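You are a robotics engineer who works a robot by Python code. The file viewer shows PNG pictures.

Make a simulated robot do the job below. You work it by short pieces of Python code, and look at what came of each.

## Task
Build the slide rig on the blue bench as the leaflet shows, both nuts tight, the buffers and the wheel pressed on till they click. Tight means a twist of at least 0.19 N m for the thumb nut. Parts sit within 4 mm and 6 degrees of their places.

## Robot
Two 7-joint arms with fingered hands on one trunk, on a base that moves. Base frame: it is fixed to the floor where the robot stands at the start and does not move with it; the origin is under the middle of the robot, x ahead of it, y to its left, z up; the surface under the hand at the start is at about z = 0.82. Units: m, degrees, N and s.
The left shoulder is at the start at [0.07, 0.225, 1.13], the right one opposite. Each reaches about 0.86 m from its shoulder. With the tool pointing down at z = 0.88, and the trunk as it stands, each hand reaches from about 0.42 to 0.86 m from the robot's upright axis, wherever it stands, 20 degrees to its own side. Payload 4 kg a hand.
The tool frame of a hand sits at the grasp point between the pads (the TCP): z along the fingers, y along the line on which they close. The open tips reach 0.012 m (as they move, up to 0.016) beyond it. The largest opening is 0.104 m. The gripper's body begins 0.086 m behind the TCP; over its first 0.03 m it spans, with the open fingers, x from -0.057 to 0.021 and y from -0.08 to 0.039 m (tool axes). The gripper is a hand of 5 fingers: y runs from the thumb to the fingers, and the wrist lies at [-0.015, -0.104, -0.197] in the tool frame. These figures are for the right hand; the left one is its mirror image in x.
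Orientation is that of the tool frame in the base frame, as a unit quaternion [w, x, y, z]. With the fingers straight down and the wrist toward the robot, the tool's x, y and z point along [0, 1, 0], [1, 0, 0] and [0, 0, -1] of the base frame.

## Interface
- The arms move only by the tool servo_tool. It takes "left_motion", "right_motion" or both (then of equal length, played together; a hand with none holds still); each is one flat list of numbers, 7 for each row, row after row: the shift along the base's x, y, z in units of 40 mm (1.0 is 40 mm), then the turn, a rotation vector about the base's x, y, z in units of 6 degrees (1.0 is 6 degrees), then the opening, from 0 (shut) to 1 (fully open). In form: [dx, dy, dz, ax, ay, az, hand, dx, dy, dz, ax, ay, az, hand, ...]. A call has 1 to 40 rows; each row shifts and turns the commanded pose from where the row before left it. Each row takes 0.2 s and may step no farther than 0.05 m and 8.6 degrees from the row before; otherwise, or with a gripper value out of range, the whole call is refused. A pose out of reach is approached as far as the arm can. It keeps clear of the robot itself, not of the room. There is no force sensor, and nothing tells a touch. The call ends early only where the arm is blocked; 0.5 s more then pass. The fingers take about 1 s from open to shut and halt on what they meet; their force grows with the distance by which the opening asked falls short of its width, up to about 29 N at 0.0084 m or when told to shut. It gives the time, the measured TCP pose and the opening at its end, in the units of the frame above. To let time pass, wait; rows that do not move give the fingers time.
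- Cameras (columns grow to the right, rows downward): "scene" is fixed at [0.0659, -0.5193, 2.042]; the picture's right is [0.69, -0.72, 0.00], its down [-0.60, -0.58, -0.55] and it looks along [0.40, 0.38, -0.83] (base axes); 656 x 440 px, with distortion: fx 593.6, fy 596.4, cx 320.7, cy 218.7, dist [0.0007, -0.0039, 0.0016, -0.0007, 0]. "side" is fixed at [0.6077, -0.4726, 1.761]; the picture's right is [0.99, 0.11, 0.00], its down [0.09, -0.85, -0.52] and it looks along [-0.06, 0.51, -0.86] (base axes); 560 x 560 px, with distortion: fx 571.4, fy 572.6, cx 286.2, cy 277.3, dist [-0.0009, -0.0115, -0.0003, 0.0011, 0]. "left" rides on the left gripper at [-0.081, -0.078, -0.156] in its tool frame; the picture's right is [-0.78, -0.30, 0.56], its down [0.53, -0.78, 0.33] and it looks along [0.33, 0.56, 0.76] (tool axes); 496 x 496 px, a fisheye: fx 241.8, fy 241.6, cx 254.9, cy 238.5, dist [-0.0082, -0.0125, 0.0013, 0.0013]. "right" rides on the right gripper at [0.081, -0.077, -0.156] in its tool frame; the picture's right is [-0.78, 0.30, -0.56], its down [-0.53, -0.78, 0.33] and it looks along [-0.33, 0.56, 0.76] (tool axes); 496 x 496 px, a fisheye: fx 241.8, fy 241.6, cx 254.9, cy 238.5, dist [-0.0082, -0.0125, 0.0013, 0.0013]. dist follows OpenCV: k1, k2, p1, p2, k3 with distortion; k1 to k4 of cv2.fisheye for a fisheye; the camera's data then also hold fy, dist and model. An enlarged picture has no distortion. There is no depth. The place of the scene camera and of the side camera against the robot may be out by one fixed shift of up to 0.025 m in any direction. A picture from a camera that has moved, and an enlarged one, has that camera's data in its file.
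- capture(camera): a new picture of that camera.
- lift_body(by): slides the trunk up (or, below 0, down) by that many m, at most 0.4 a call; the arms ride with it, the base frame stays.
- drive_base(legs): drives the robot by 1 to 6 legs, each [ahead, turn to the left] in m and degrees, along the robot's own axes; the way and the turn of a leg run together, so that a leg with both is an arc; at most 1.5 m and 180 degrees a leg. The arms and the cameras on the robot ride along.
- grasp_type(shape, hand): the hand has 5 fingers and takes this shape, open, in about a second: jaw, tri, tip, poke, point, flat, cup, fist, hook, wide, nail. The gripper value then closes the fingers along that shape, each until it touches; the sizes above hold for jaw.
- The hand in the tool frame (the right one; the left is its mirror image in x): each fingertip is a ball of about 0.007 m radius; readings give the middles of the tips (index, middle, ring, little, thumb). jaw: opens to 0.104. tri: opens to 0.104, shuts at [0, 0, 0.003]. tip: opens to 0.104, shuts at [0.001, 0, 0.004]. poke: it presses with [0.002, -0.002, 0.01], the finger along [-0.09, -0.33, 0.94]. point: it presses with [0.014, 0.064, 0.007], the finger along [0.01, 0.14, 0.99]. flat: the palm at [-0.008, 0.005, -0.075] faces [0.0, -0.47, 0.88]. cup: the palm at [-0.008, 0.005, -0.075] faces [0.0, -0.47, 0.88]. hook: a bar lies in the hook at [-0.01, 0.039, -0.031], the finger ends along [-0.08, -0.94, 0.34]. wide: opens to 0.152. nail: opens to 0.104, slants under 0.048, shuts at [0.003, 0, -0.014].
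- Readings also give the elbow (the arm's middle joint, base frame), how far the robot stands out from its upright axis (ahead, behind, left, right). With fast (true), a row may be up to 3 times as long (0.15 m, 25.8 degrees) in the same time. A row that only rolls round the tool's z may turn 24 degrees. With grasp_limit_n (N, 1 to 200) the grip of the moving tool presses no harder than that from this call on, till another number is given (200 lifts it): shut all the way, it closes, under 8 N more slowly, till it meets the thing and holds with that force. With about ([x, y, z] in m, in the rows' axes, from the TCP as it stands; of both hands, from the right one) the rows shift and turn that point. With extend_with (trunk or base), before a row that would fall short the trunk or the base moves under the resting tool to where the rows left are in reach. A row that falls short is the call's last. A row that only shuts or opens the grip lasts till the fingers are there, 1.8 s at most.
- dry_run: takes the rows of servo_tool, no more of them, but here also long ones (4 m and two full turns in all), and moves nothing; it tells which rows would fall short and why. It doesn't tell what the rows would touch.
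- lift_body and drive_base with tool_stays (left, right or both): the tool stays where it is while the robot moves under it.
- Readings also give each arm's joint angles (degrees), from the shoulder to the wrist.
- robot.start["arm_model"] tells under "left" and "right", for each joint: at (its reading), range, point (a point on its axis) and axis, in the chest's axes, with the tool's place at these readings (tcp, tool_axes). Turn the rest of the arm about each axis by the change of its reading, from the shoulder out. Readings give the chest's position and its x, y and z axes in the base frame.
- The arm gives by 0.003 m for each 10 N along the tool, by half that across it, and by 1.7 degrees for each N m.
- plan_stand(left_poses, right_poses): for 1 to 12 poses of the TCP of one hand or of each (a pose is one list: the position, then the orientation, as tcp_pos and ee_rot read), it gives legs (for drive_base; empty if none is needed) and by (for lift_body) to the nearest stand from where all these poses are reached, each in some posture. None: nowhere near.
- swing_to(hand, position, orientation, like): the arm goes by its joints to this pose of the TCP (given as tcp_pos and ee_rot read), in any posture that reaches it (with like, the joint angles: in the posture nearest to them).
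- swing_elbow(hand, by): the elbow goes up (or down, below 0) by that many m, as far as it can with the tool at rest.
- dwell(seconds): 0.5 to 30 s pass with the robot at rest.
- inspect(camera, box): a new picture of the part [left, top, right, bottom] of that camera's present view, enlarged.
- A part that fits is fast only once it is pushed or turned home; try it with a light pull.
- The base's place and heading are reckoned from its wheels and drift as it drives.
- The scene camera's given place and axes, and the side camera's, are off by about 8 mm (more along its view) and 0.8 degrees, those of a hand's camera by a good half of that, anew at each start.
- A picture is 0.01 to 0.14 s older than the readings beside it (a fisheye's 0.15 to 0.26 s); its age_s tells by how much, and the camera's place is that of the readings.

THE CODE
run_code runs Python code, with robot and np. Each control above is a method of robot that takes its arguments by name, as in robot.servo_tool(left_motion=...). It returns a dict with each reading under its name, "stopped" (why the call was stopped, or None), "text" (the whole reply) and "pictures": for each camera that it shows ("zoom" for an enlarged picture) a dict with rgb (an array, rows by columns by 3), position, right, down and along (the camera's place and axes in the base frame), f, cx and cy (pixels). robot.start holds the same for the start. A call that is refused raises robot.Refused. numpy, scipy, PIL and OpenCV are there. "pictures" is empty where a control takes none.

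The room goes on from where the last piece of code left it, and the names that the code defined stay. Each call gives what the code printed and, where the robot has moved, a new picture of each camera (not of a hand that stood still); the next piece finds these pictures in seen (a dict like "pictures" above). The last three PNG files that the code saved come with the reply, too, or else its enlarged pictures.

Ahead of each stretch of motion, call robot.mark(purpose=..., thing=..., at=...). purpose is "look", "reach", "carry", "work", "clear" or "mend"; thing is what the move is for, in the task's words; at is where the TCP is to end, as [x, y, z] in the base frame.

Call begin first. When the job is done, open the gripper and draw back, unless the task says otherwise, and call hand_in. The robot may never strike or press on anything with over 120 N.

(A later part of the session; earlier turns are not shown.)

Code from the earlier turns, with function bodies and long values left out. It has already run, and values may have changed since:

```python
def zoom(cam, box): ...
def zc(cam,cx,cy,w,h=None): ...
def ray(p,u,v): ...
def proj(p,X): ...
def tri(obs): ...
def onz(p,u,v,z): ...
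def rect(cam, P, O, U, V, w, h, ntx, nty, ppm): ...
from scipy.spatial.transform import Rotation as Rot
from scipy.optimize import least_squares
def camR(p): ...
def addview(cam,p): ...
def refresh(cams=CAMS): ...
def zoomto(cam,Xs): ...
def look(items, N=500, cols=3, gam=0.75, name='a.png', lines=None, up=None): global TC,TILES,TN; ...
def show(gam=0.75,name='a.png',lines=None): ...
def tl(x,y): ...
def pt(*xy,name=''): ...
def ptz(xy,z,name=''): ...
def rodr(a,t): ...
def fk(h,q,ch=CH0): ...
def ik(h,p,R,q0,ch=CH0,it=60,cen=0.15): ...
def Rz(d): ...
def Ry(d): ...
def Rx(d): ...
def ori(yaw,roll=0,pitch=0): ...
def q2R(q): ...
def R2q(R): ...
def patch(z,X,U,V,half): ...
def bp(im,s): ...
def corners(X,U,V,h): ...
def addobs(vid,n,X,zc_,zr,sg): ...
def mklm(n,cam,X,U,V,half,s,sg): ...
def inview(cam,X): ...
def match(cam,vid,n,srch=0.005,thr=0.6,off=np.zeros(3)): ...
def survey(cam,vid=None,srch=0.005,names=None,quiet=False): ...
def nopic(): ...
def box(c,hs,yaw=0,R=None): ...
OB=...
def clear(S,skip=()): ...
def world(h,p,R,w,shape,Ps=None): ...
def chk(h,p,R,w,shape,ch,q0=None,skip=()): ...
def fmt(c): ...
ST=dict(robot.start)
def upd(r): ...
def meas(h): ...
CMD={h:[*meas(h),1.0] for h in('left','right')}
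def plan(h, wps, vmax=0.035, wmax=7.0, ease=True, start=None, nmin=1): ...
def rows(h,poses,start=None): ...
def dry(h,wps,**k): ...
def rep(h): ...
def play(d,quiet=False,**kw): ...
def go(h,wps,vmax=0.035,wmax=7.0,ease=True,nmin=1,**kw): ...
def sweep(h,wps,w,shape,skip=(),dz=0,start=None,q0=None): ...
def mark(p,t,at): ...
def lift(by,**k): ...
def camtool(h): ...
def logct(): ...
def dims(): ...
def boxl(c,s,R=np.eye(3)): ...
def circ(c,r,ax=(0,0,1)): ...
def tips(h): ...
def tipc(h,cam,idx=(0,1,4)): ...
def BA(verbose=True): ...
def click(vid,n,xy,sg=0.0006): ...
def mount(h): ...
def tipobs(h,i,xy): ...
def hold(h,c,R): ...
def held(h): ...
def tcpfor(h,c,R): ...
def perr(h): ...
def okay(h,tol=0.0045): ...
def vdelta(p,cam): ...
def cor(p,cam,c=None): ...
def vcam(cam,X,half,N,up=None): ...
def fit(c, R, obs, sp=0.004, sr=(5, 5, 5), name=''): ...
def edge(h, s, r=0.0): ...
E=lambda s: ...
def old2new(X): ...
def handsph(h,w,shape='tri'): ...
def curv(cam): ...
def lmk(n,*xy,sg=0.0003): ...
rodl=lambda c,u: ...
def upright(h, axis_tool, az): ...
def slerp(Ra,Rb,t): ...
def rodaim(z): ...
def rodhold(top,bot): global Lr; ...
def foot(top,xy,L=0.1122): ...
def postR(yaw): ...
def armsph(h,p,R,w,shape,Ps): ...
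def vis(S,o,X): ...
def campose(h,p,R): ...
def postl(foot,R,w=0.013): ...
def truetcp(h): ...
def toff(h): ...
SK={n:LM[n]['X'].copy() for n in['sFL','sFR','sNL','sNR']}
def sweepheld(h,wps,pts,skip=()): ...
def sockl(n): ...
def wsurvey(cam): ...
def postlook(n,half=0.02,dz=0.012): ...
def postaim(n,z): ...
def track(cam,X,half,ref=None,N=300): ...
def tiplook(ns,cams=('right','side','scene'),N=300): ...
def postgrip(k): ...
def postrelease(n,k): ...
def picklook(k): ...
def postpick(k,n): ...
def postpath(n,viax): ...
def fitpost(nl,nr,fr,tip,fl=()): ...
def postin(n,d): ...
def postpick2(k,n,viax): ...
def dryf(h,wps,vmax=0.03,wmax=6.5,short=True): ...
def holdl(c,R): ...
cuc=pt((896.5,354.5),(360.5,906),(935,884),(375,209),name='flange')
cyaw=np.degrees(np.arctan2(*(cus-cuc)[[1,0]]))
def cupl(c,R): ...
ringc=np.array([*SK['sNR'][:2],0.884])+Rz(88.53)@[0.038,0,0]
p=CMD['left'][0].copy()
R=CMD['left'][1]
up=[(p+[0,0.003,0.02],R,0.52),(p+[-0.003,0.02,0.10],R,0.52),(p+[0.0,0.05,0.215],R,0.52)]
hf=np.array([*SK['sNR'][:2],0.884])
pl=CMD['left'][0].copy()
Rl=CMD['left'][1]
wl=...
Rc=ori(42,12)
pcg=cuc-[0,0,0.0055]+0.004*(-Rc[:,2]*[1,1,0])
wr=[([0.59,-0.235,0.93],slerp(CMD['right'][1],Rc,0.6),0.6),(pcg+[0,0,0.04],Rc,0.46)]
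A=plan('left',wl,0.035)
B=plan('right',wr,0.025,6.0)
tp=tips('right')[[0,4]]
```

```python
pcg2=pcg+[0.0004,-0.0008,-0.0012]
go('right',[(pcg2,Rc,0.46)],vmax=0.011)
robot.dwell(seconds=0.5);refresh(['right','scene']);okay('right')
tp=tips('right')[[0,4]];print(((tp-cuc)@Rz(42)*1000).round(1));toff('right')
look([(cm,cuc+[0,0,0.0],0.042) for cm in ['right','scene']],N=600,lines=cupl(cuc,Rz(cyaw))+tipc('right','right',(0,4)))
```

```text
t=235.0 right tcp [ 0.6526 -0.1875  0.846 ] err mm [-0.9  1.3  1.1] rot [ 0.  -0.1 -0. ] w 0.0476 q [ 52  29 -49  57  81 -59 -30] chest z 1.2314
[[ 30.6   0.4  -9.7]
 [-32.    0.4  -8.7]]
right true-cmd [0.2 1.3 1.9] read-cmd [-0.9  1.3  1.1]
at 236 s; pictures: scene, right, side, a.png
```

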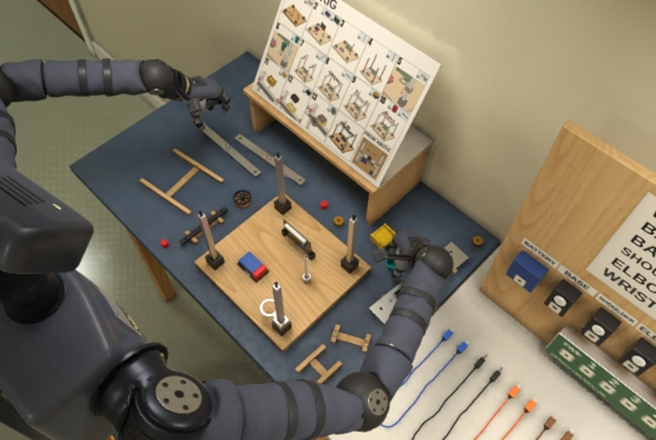

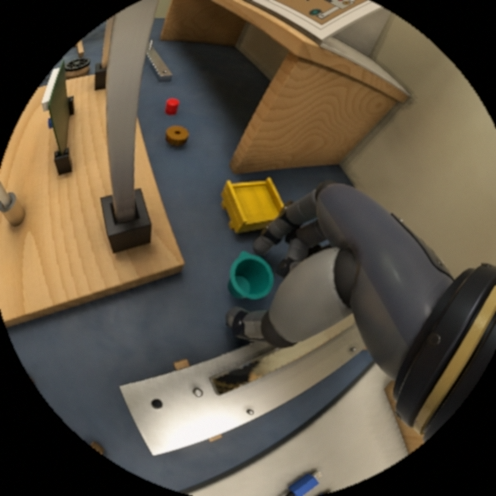

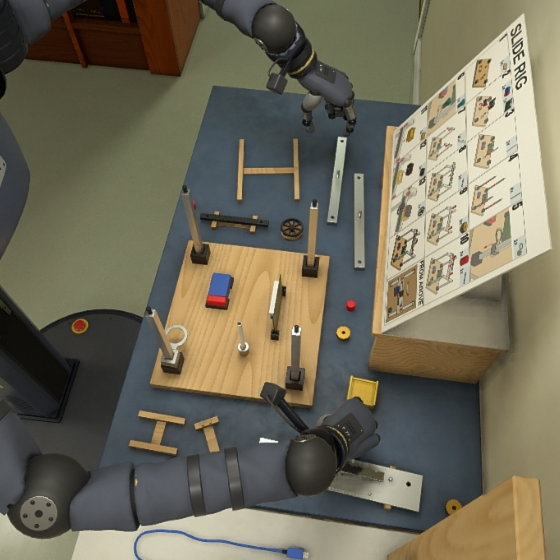

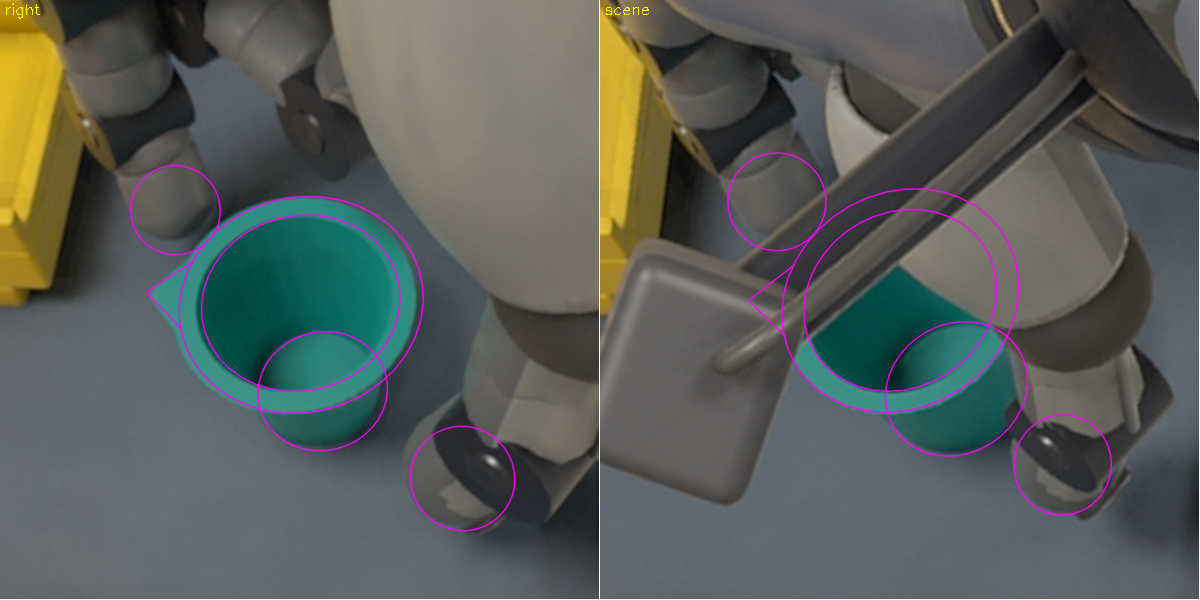

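```python
go('right',[(None,None,0.0)],grasp_limit_n=4)
okay('right');hold('right',cuc,Rz(cyaw))
pB,RB=tcpfor('right',ringc+[0.0007,-0.0004,0.016],Rz(178.53))
mark('carry','cup',pB)
w=ST['right_grip_width']
if 0.02<w<0.036: go('right',[(CMD['right'][0]+[0,0,0.03],None,None)],vmax=0.01)
refresh(['right','scene','side']);c,R=held('right')
tp=tips('right')[[0,4]];print(((tp-c)@Rz(42)*1000).round(1))
look([(cm,c+[0,0,-0.005],0.042) for cm in ['right','scene']],N=600,lines=cupl(c,R))
```

```text
t=237.0 right tcp [ 0.6526 -0.1876  0.846 ] err mm [-0.9  1.2  1.1] rot [ 0.  -0.1 -0. ] w 0.0237 q [ 52  29 -49  57  81 -59 -29] chest z 1.2314
t=238.4 right tcp [ 0.6537 -0.1889  0.8765] err mm [ 0.2 -0.1  1.6] rot [-0.1 -0.1 -0. ] w 0.0194 q [ 54  31 -49  61  80 -62 -26] chest z 1.2314
[[ 16.3  -0.3  -8.9]
 [-18.   -1.3  -8. ]]
at 238 s; pictures: scene, right, side, a.png
```

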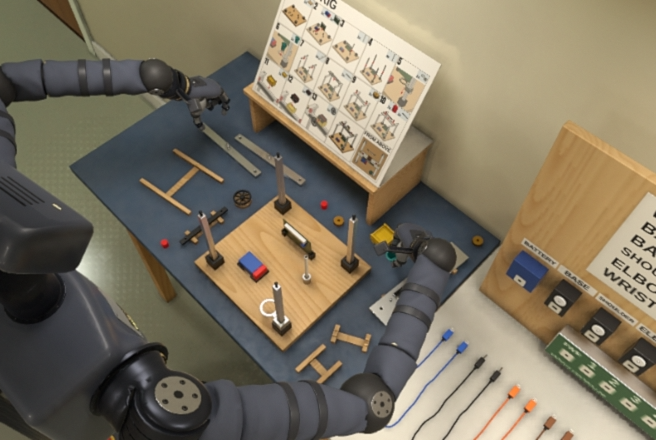

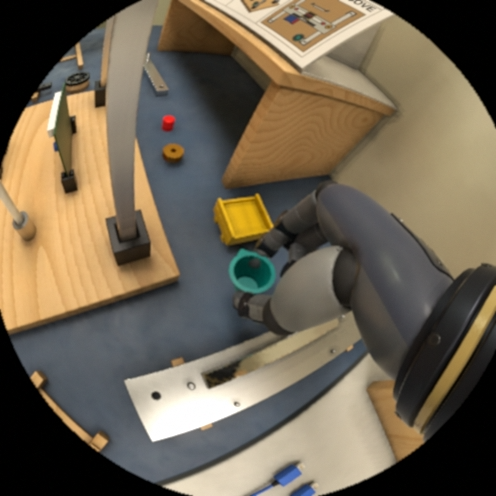

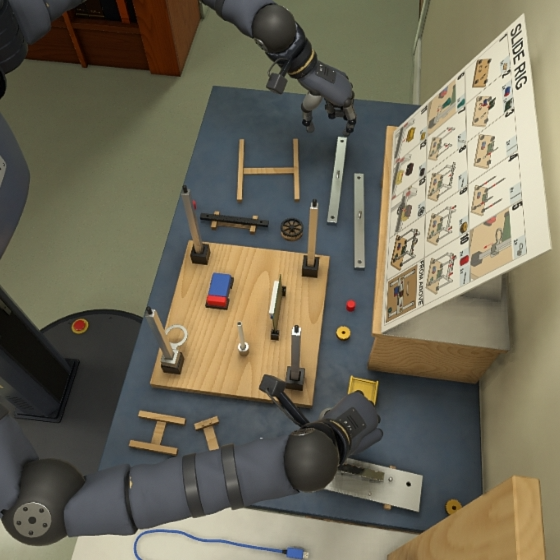

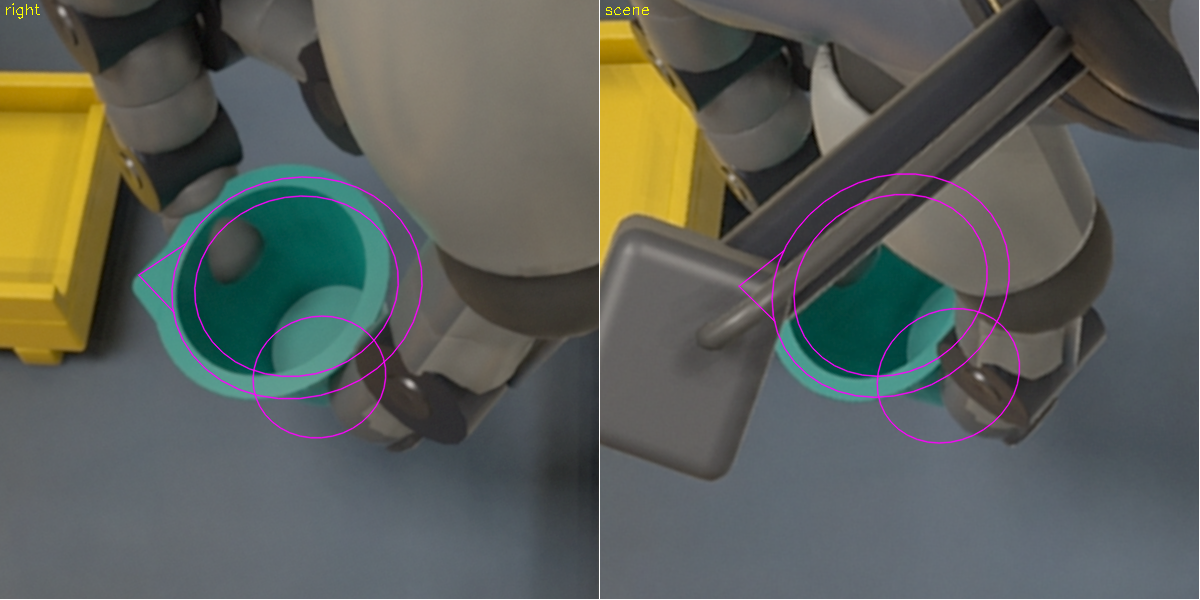

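```python
mark('mend','cup',CMD['right'][0])
go('right',[(None,None,0.205)],grasp_limit_n=2.5)
refresh(['right','scene','side','left']);c,R=held('right')
tp=tips('right')[[0,4]];print(((tp-c)@Rz(42)*1000).round(1))
look([(cm,c+[0,0,-0.008],0.036) for cm in ['right','scene','left']],N=600)
```

```text
t=239.1 right tcp [ 0.6536 -0.189   0.8762] err mm [ 0.1 -0.2  1.3] rot [ 0.  -0.1 -0. ] w 0.0212 q [ 54  31 -49  61  80 -62 -26] chest z 1.2314
[[ 18.8  -1.4  -9.1]
 [-19.4  -0.8  -9. ]]
Traceback (most recent call last):
  File "code31", line 14, in vcam
    t=_vc(cam,X,half,N,up);t['c0']=COR[cam]+vdelta(NOW[cam],cam);return t
  File "code9", line 16, in vcam
    z=zoomto(cam,G[::N//4-1,::N//4-1]);m=proj(cor(z,cam),G).astype(np.float32)
  File "code9", line 9, in zoomto
    return zoom(cam,[lo[0],lo[1],hi[0],hi[1]])
  File "code2", line 3, in zoom
    r=robot.inspect(camera=cam, box=[float(b) for b in box])
Refused: the op, or a key or number that it needs
at 239 s; pictures: scene, side, 1848_zoom.png, 1849_zoom.png
```

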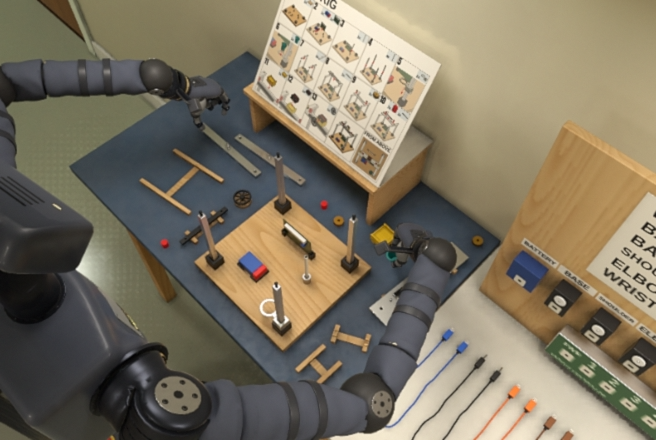

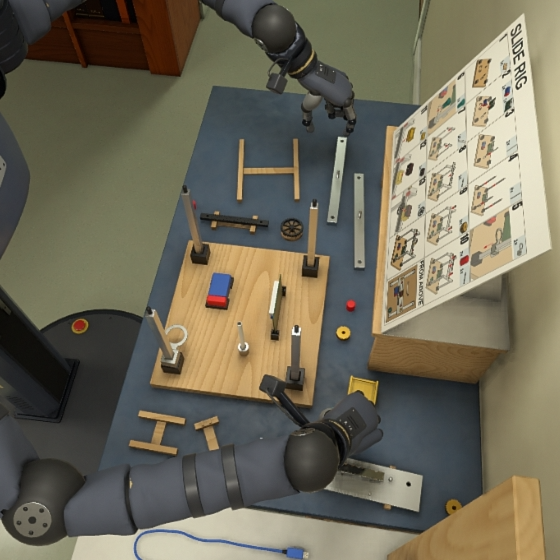

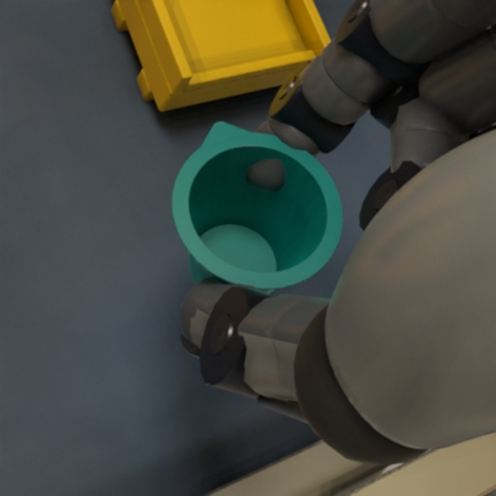

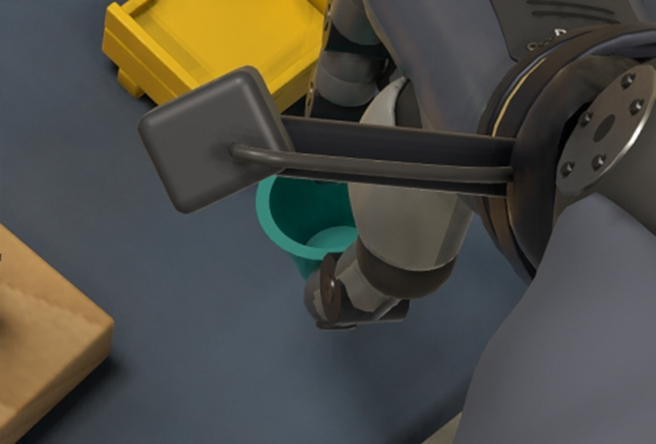

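```python
refresh(['right','scene'])
look([(cm,c+[0,0,-0.008],0.034) for cm in ['right','scene']],N=700,lines=cupl(c,R))
```

```text
at 239 s; pictures: a.png
```

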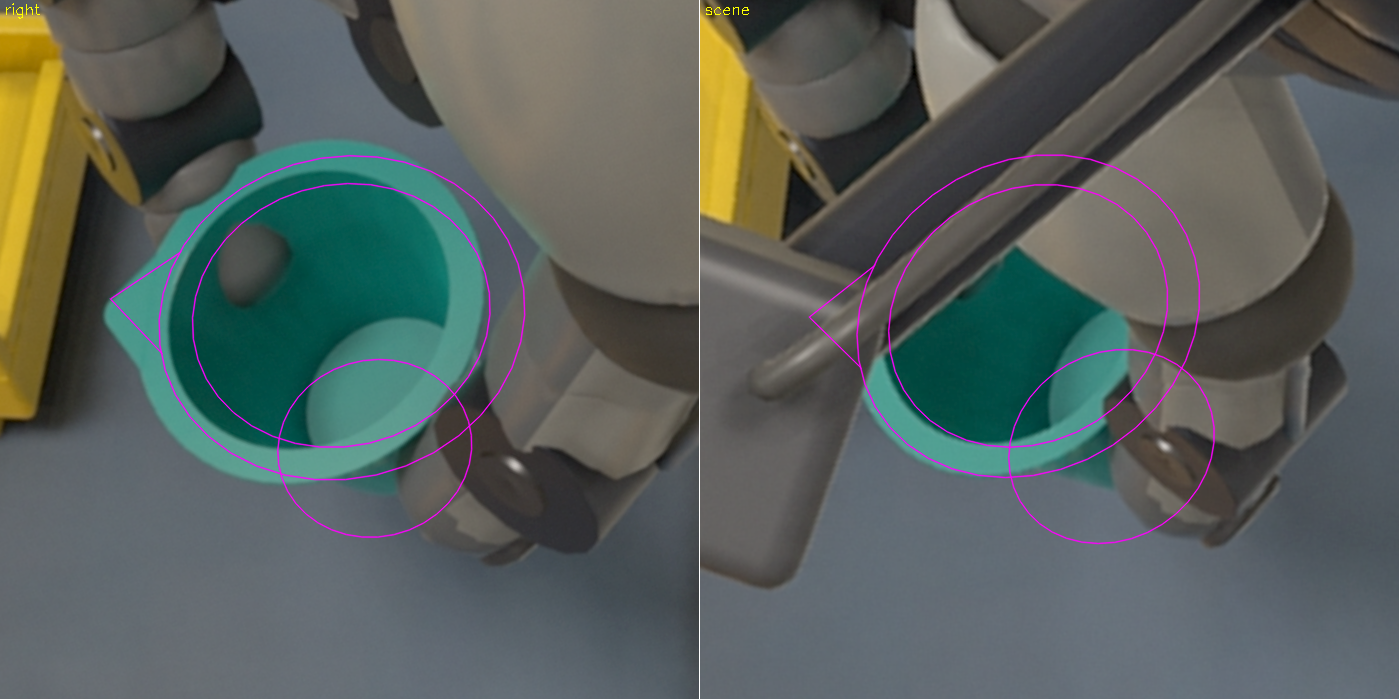

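```python
def fitc(c,R,obs,sp=0.004,sr=(15,15,15),name=''):
    # obs: (xy, point) or (xy,'c',centre,r[,axis]) circle ; or (xy,a,b[,r]) line
    c=np.array(c,float);rs=[ray(*tl(*o[0])) for o in obs]
    def res(x):
        Rr=Rot.from_rotvec(np.radians(x[3:]*sr)).as_matrix()@R;cc=c+x[:3]*sp;out=[]
        for o,(O,d) in zip(obs,rs):
            if isinstance(o[1],str):
                m=cc+Rr@np.array(o[2],float);n=Rr@np.array(o[4] if len(o)>4 else [0,0,1.]);t=(m-O)@n/(d@n);X=O+t*d-m;r=np.linalg.norm(X);tg=np.cross(n,X/r)
                u=np.cross(tg,d);u/=np.linalg.norm(u);out.append((r-o[3])*abs(u@(X/r))/0.0003);continue
            a=cc+Rr@np.array(o[1],float)
            if len(o)==2: v=a-O;out+=list((v-d*(v@d))/0.0003)
            else:
                b=cc+Rr@np.array(o[2],float);n=np.cross(b-a,d);n/=np.linalg.norm(n);s=(a-O)@n
                out.append((s if len(o)==3 else abs(s)-o[3])/0.0003)
        return np.r_[out,x]
    s=least_squares(res,np.zeros(6));x=s.x;sd=np.sqrt(np.diag(np.linalg.inv(s.jac.T@s.jac)))
    print(name,'fit',c+x[:3]*sp,'shift',(x[:3]*sp*1000).round(1),'rot',(x[3:]*sr).round(1),'sd',(sd[:3]*sp*1000).round(1),(sd[3:]*sr).round(1),'res',(s.fun[:-6]*0.3).round(1))
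    return c+x[:3]*sp,Rot.from_rotvec(np.radians(x[3:]*sr)).as_matrix()@R
def cupobs(outer=(),inner=(),floor=(),spout=()):
    return [(p,'c',(0,0,0),0.0171) for p in outer]+[(p,'c',(0,0,0),0.0139) for p in inner]+[(p,'c',(0,0,-0.0296),0.0099) for p in floor]+[(p,(0.0208,0,0)) for p in spout]
def cupl(c,R): return circ(c,0.0171,R[:,2])+circ(c,0.0139,R[:,2])+circ(c-R[:,2]*0.0296,0.0099,R[:,2])+[[c+R@[0.0162,0.0055,0],c+R@[0.0212,0,0],c+R@[0.0162,-0.0055,0]]]
obs=cupobs([(330,140),(400,156),(460,213),(486,290),(380,460),(290,483),(200,459),(150,400),(870,405),(930,460),(1000,476),(1060,466)],[(320,171),(400,197),(449,295),(420,372),(350,432),(285,447),(205,420),(168,335),(200,240),(885,360),(930,422),(1000,443),(1050,432),(1100,398)],[(307,415),(330,353),(400,318),(443,326),(1050,410),(1070,345),(1115,311)],[(104,316)])
c2,R2=fitc(c,R,obs,name='cup');show(lines=cupl(c2,R2))
hold('right',c2,R2)
pB,RB=tcpfor('right',ringc+[0.0007,-0.0004,0.016],Rz(178.53));print(pB,RB)
print(((tips('right')[[0,4]]-c2)@R2*1000).round(1))
B=chk('right',pB,RB,0.04,'tip',np.array(ST['chest position']),q0=np.array([60,30,-80,100,105,-85,-70.]),skip=('sNR','hold'));print(B)
```

```text
cup fit [ 0.6551 -0.1839  0.8781] shift [ 2.5  3.4 -3.5] rot [-10.9  -6.6   1.6] sd [0.3 0.1 0.6] [0.3 0.3 0.9] res [ 0.4  0.2 -0.1  0.3  0.3  0.4  0.8  0.8 -0.7 -0.9 -0.3  0.6  0.3 -0.1 -0.1 -0.4 -0.2  0.2  0.8  0.6  0.3 -0.6 -1.  -0.4  0.1  0.7  0.2  0.  -0.1  0.1 -0.4
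 -0.2 -0.4 -0.  -0.6 -0.2]
[ 0.3736 -0.0781  0.8962] [[-0.6257 -0.7134 -0.3155]
 [-0.6605  0.6997 -0.2722]
 [ 0.4149  0.0381 -0.9091]]
[[ 10.2 -10.8  -5.3]
 [-17.4  15.6  -6.6]]
{'q': array([ 69.8307,  24.9125, -90.1892,  85.0614, 116.4981, -91.0452, -69.5818]), 'err': np.float64(3.7895869637574136e-16), 'mg': np.float64(23.95475921728996), 'cl': (0.012381136079492719, 'psNR', 10), 'Ps': array([[ 0.0702, -0.1556,  1.2315],
       [ 0.0702, -0.2256,  1.2315],
       [ 0.1544, -0.2673,  1.2005],
       [ 0.359 , -0.3464,  1.1253],
       [ 0.4216, -0.2704,  1.1021],
       [ 0.5198, -0.0876,  1.0653],
       [ 0.4823, -0.0764,  1.0266]])}
at 239 s; pictures: a.png
```

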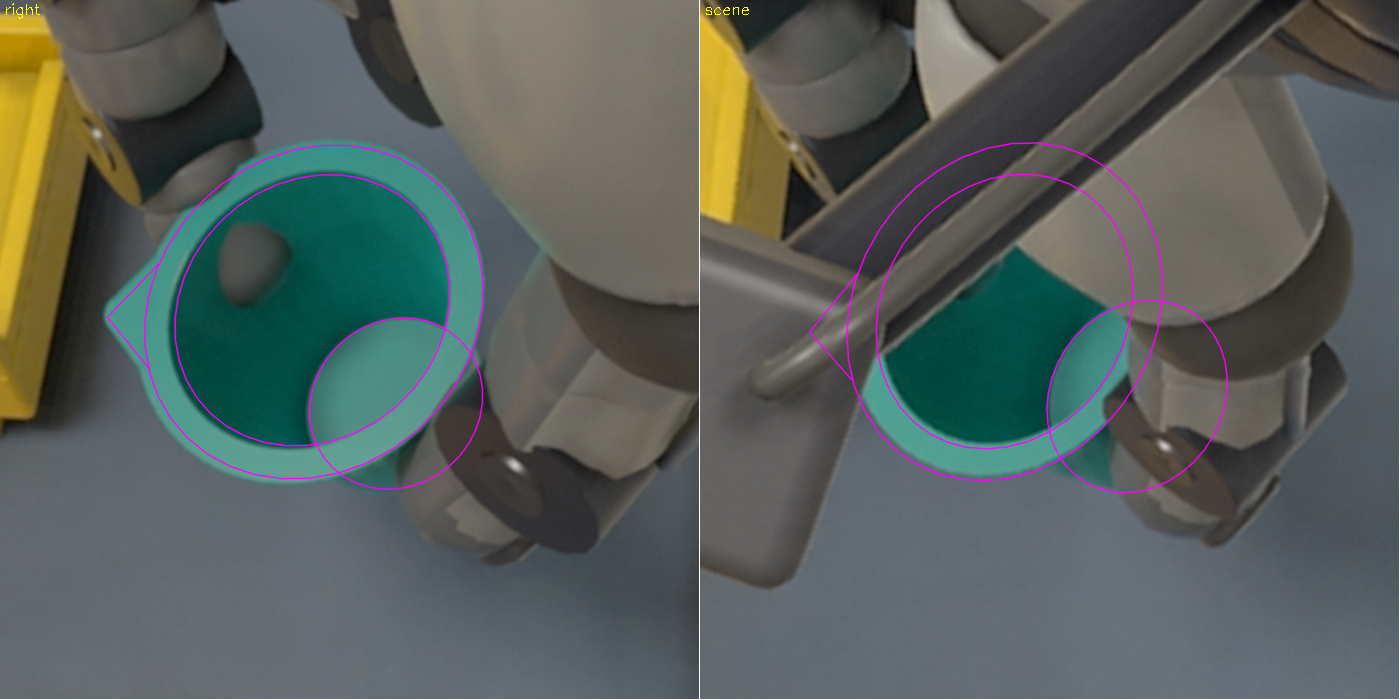

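```python
c2,R2=fitc(c,R,[o for o in obs if o[0][0]<700],name='cup');show(lines=cupl(c2,R2))
print(((tips('right')[[0,4]]-c2)@R2*1000).round(1))
hold('right',c2-perr('right'),R2)
pB,RB=tcpfor('right',ringc+[0.0007,-0.0004,0.016],Rz(178.53));print(pB,RB)
def clr(h,p,R,w,shape,q0,ch=None,cen=0.15,n=4):
    ch=np.array(ST['chest position']) if ch is None else ch
    q,err,mg,Ps=ik(h,np.array(p,float),R,np.array(q0,float),ch,cen=cen);S=world(h,np.array(p,float),R,w,shape,Ps)
    L=sorted([clear(S,[k for k in OB if k!=o]) for o in OB])[:n];print(q.round(0),'mg',round(mg),'err',round(err,3),[(round(d*1000),o,i) for d,o,i in L]);return q
q=clr('right',pB,RB,0.04,'tip',[60,30,-80,100,105,-85,-70.],n=6)
p1=CMD['right'][0];R1=CMD['right'][1]
wps=[([0.63,-0.215,0.98],slerp(R1,RB,0.1),None),([0.53,-0.20,1.09],slerp(R1,RB,0.5),None),([0.41,-0.10,1.11],slerp(R1,RB,0.9),None),(pB+[0.004,0.006,0.17],RB,None),(pB+[0.002,0.002,0.05],RB,None),(pB+[0,0,0.022],RB,None)]
sweep('right',wps,0.025,'tip');sweepheld('right',wps,[[0,0,-0.005,0.021],[0,0,-0.022,0.013]],skip=('hold',));print(dryf('right',wps+[(pB,RB,None)]))
```

```text
cup fit [ 0.6531 -0.184   0.8816] shift [0.6 3.3 0. ] rot [-11.4  -6.6   1. ] sd [0.4 0.1 0.8] [0.4 0.4 0.9] res [ 0.1  0.  -0.1  0.4  0.2  0.   0.1  0.1  0.  -0.2  0.1 -0.3 -0.3 -0.2  0.2 -0.  -0.3  0.1  0.  -0.   0.1  0.   0.1  0. ]
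[[ 11.3 -12.1  -8.9]
 [-16.5  14.  -10.4]]
[ 0.3731 -0.0763  0.8937] [[-0.6153 -0.7199 -0.321 ]
 [-0.6668  0.6926 -0.275 ]
 [ 0.4203  0.0448 -0.9063]]
[ 70.  24. -91.  84. 117. -91. -70.] mg 24 err 0.0 [(-1, 'hold', 10), (13, 'psNR', 10), (17, 'psFR', 26), (18, 'sNR', 10), (20, 'rod', 24), (44, 'board', 10)]
sweep right clear (0.013, 'psNR', 10, 21) margin 16 err 0.0 q [ 73.  25. -91.  86. 119. -91. -69.]
held clear (0.0096, 'psNR', 0, 63)
25 every row is in reach
True
at 239 s; pictures: scene, side, a.png
```

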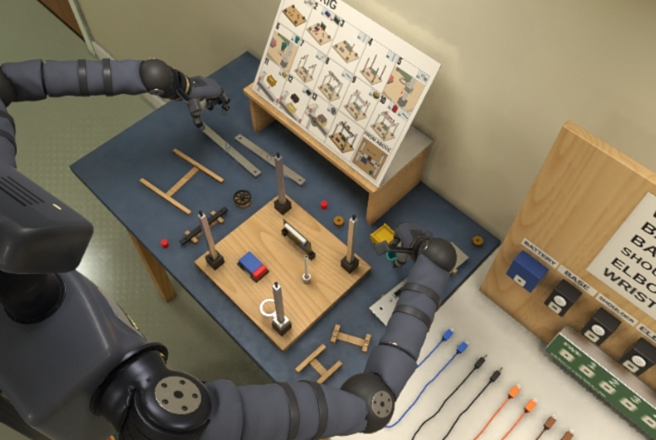

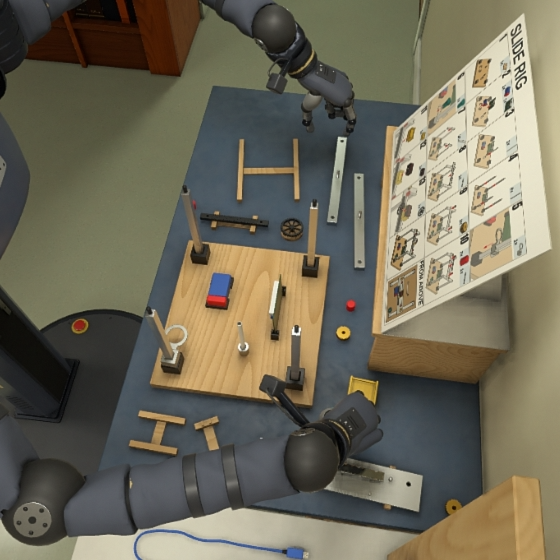

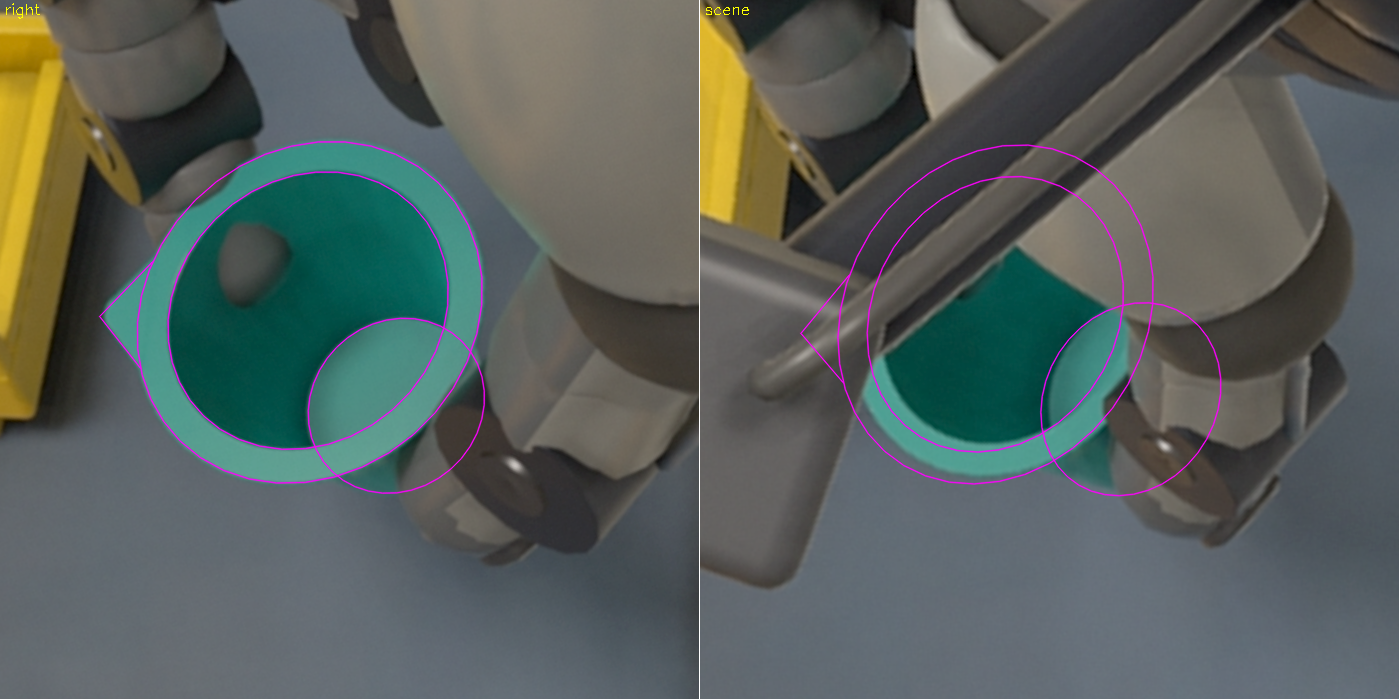

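```python
mark('carry','cup',pB)
go('right',wps[:4],vmax=0.03,wmax=6,quiet=True)
refresh(['right','side','scene'])
c,R=held('right');print(ST['right_joint angles'],ST['right_grip_width'],ST['right_elbow'])
sweep('right',wps[4:]+[(pB,RB,None)],0.025,'tip',skip=('hold',))
clr('right',pB,RB,0.04,'tip',ST['right_joint angles'],cen=0,n=6)
look([(cm,c+[0,-0.008,-0.008],0.04) for cm in ['right','side','scene']],N=500,lines=cupl(c,R),up=np.array([0,0,1.]))
```

```text
[80.0, 25.1, -75.6, 91.4, 127.8, -103.7, -53.3] 0.0215 [0.3733, -0.3459, 1.1837]
sweep right clear (0.013, 'psNR', 10, 5) margin 18 err 0.0 q [ 70.  24. -91.  84. 117. -91. -70.]
[ 63.  24. -80.  84. 110. -98. -68.] mg 17 err 0.0 [(-1, 'hold', 10), (13, 'psNR', 10), (17, 'psFR', 26), (18, 'sNR', 10), (20, 'rod', 24), (44, 'board', 10)]
at 244 s; pictures: scene, right, side, a.png
```

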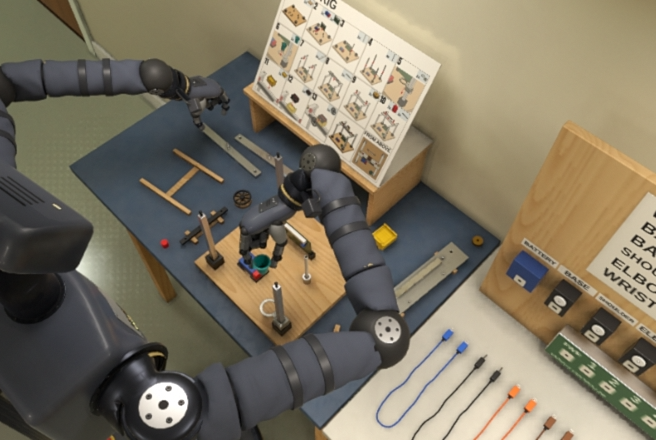

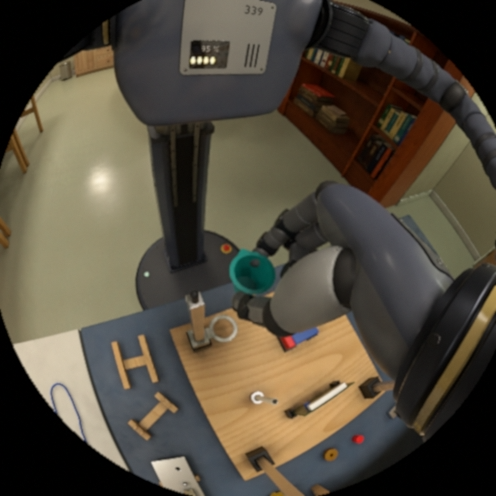

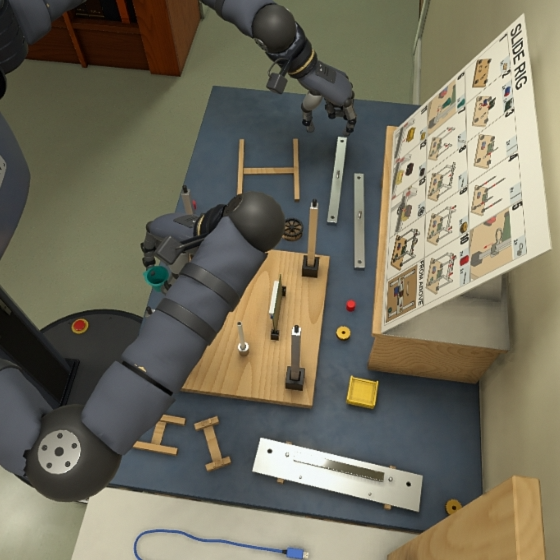

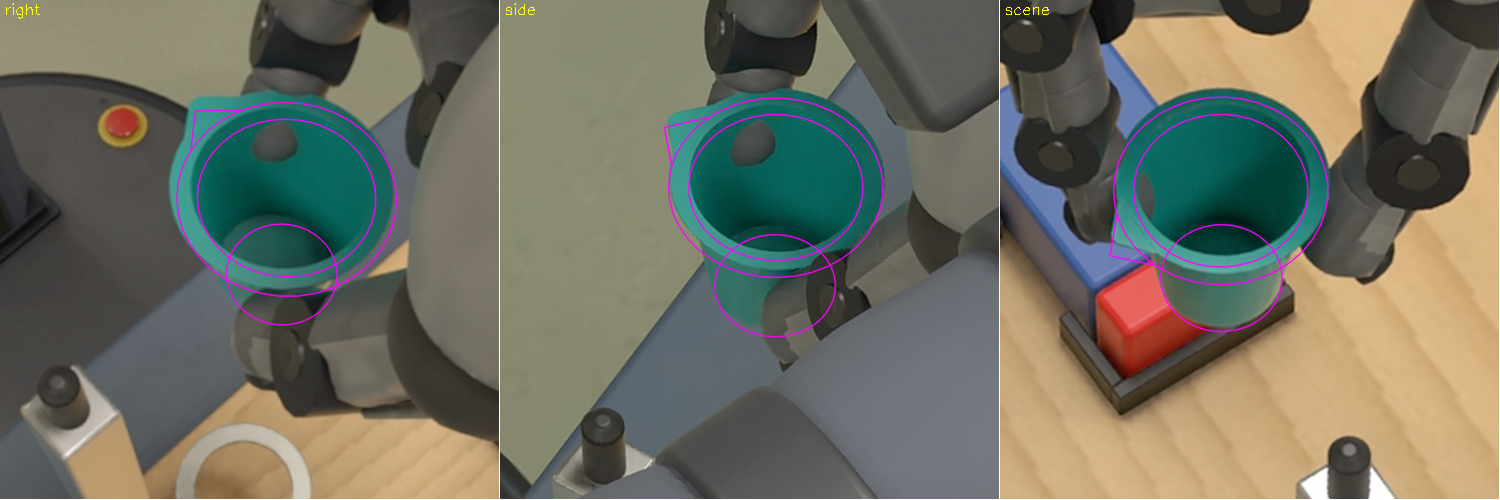

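```python
go('right',[wps[4],(pB+[0,0,0.019],RB,None)],vmax=0.025)
robot.dwell(seconds=0.5);refresh(['right','side','scene'])
c,R=held('right');print(ST['right_elbow'])
clr('right',pB,RB,0.04,'tip',ST['right_joint angles'],cen=0,n=6)
rc=ringc+[0.0007,-0.0004,-0.0005]
look([(cm,c+[0,-0.003,-0.018],0.036) for cm in ['right','side','scene']],N=600,lines=cupl(c,R)+circ(rc,0.021)+circ(rc,0.0155),up=np.array([0,0,1.]))
```

```text
t=245.6 right tcp [ 0.3697 -0.0731  0.9138] err mm [-3.4  3.2  1.1] rot [ 0.2  0.1 -0.4] w 0.0215 q [ 66  25 -82  86 114 -96 -66] chest z 1.2317
[0.3518, -0.3455, 1.1081]
[ 65.  24. -83.  84. 112. -96. -68.] mg 19 err 0.0 [(-1, 'hold', 10), (13, 'psNR', 10), (17, 'psFR', 26), (18, 'sNR', 10), (20, 'rod', 24), (44, 'board', 10)]
at 246 s; pictures: scene, right, side, a.png
```

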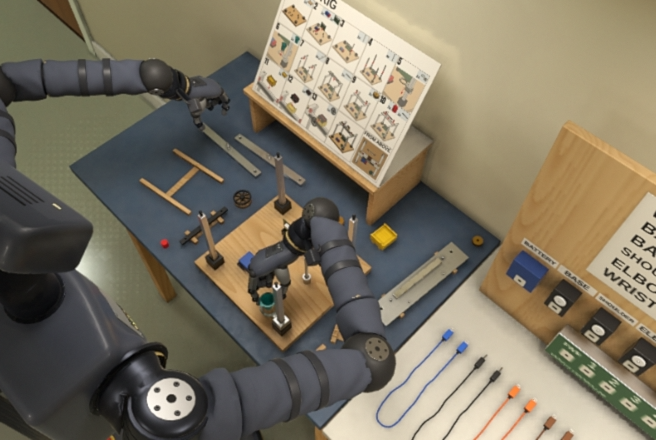

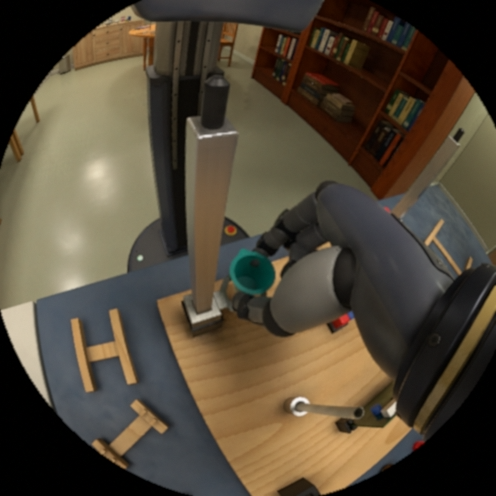

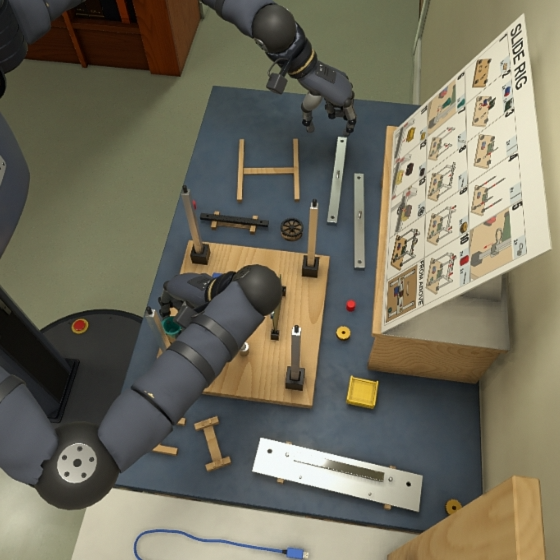

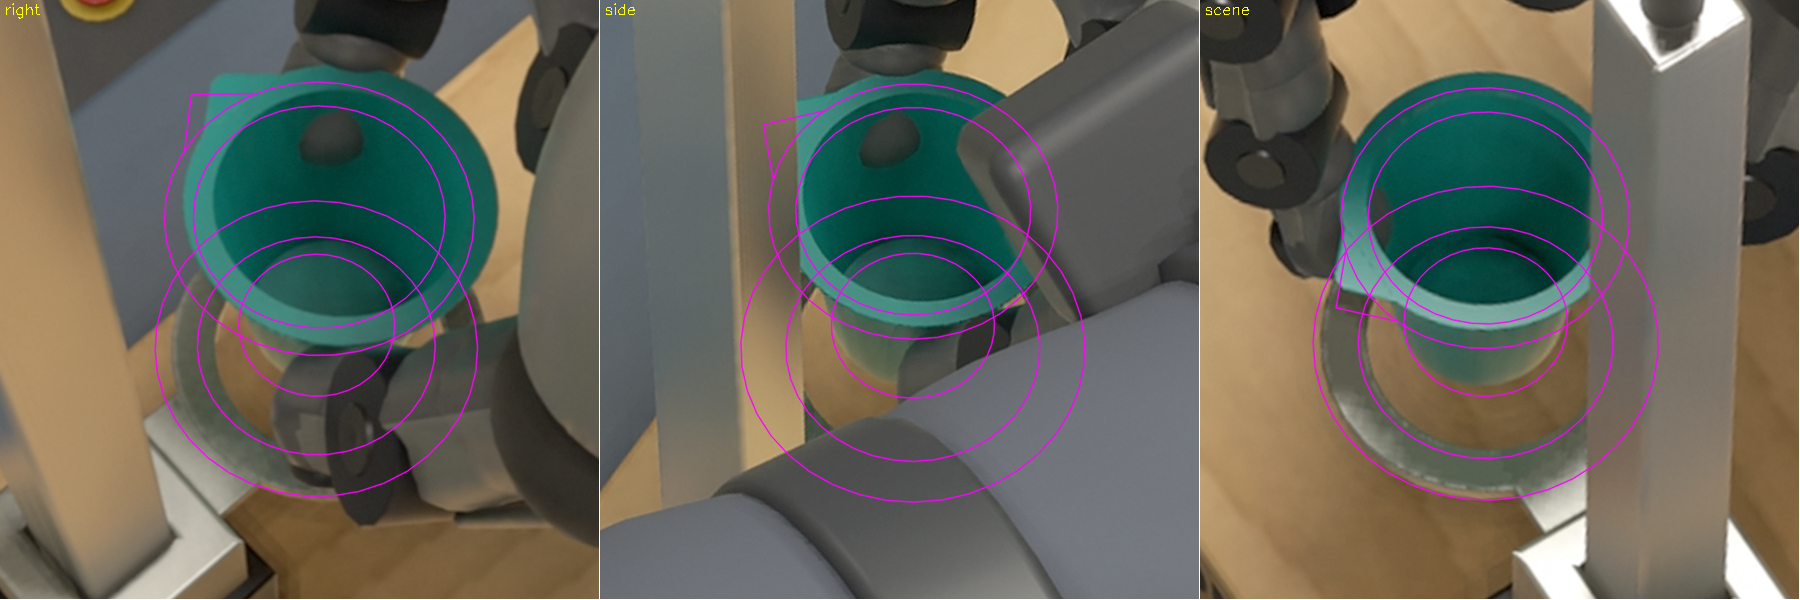

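```python
obs=cupobs([(925,70),(1000,92),(920,326),(850,310),(805,270),(1482,72),(1400,98),(1340,200),(1485,328),(1570,304),(1560,95)],[(920,93),(803,190),(920,302),(985,285),(850,283),(1482,96),(1367,200),(1485,304),(1420,285),(1550,285)],[(920,238),(845,280),(997,283)],[(1338,287)])
c2,R2=fitc(c,R,obs,sr=(5,5,5),name='cup');print(c2-rc,np.degrees(np.arctan2(R2[1,0],R2[0,0])))
show(lines=cupl(c2,R2)+circ(rc,0.021)+circ(rc,0.0155))
```

```text
cup fit [ 0.37   -0.0752  0.9211] shift [0.7 1.1 2.1] rot [-0.   0.9  0.1] sd [0.1 0.2 0.4] [0.4 0.5 0.9] res [-0.  -0.2 -0.   0.1 -0.2 -0.2 -0.4 -0.  -0.3 -0.1 -0.5  0.1  0.2 -0.  -0.2  0.3 -0.2 -0.  -0.2 -0.3 -0.3  0.1 -0.1  0.4 -0.1  0.  -0. ]
[0.0007 0.0011 0.0376] 178.59641052653976
at 246 s; pictures: a.png
```

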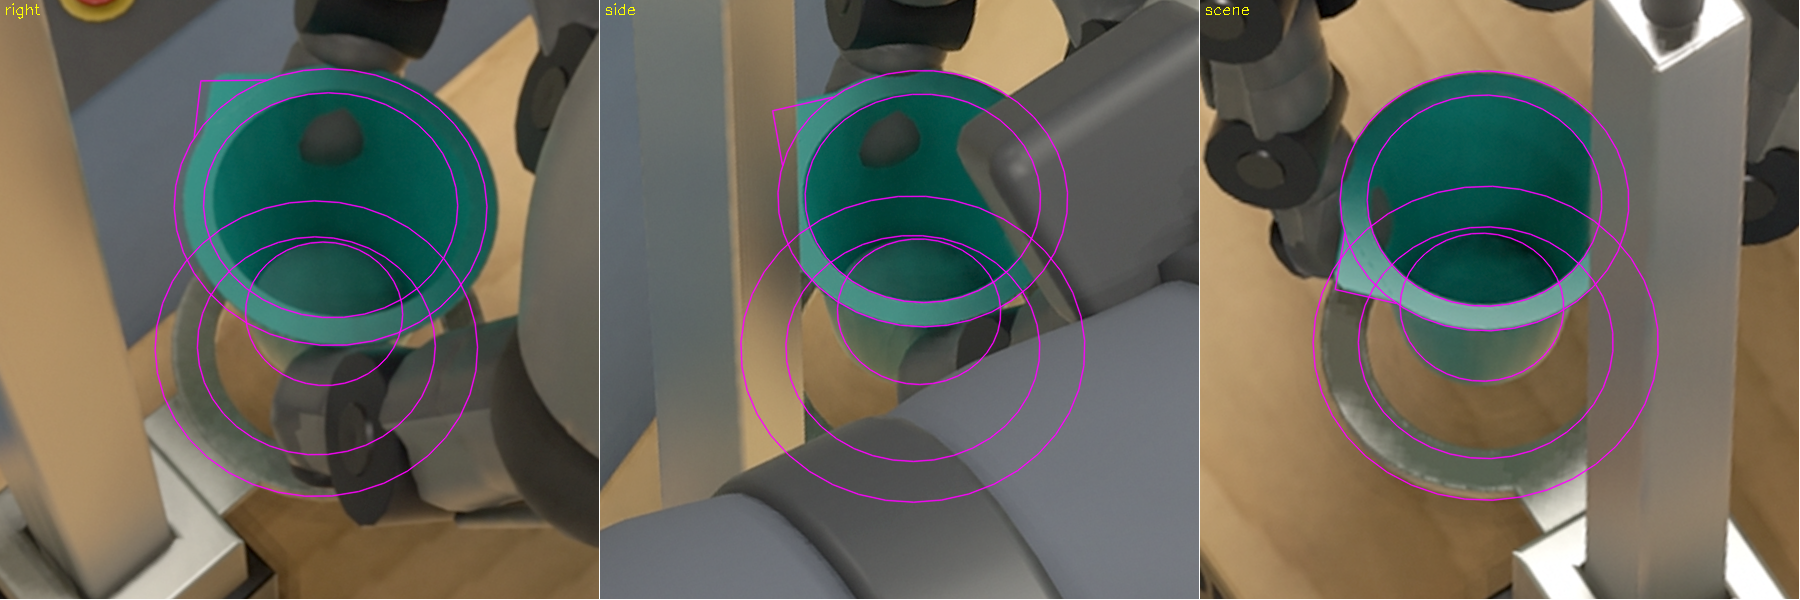

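```python
p=CMD['right'][0]+[0,-0.0009,-0.019]
go('right',[(p,RB,None)],vmax=0.006)
mark('clear','cup',p+[0,0,0.03])
go('right',[(p,RB,0.26),(p,RB,0.31),(p,RB,0.36),(p,RB,0.43)],nmin=6,ease=False)
robot.dwell(seconds=0.5);refresh(['right','side','scene'])
cf=np.array([0.3699,-0.0762,0.8845])
look([(cm,cf+[0,-0.003,-0.003],0.038) for cm in ['right','side','scene']],N=600,lines=cupl(cf,Rz(178.53)),up=np.array([0,0,1.]))
```

```text
t=247.4 right tcp [ 0.373  -0.0766  0.8962] err mm [-0.1  0.6  2.5] rot [ 0.2  0.1 -0.4] w 0.0215 q [ 66  24 -84  85 113 -95 -68] chest z 1.2299
t=249.8 right tcp [ 0.3729 -0.0767  0.8964] err mm [-0.2  0.5  2.7] rot [ 0.2  0.1 -0.4] w 0.0424 q [ 66  25 -84  85 113 -95 -68] chest z 1.23
at 250 s; pictures: scene, right, side, a.png
```

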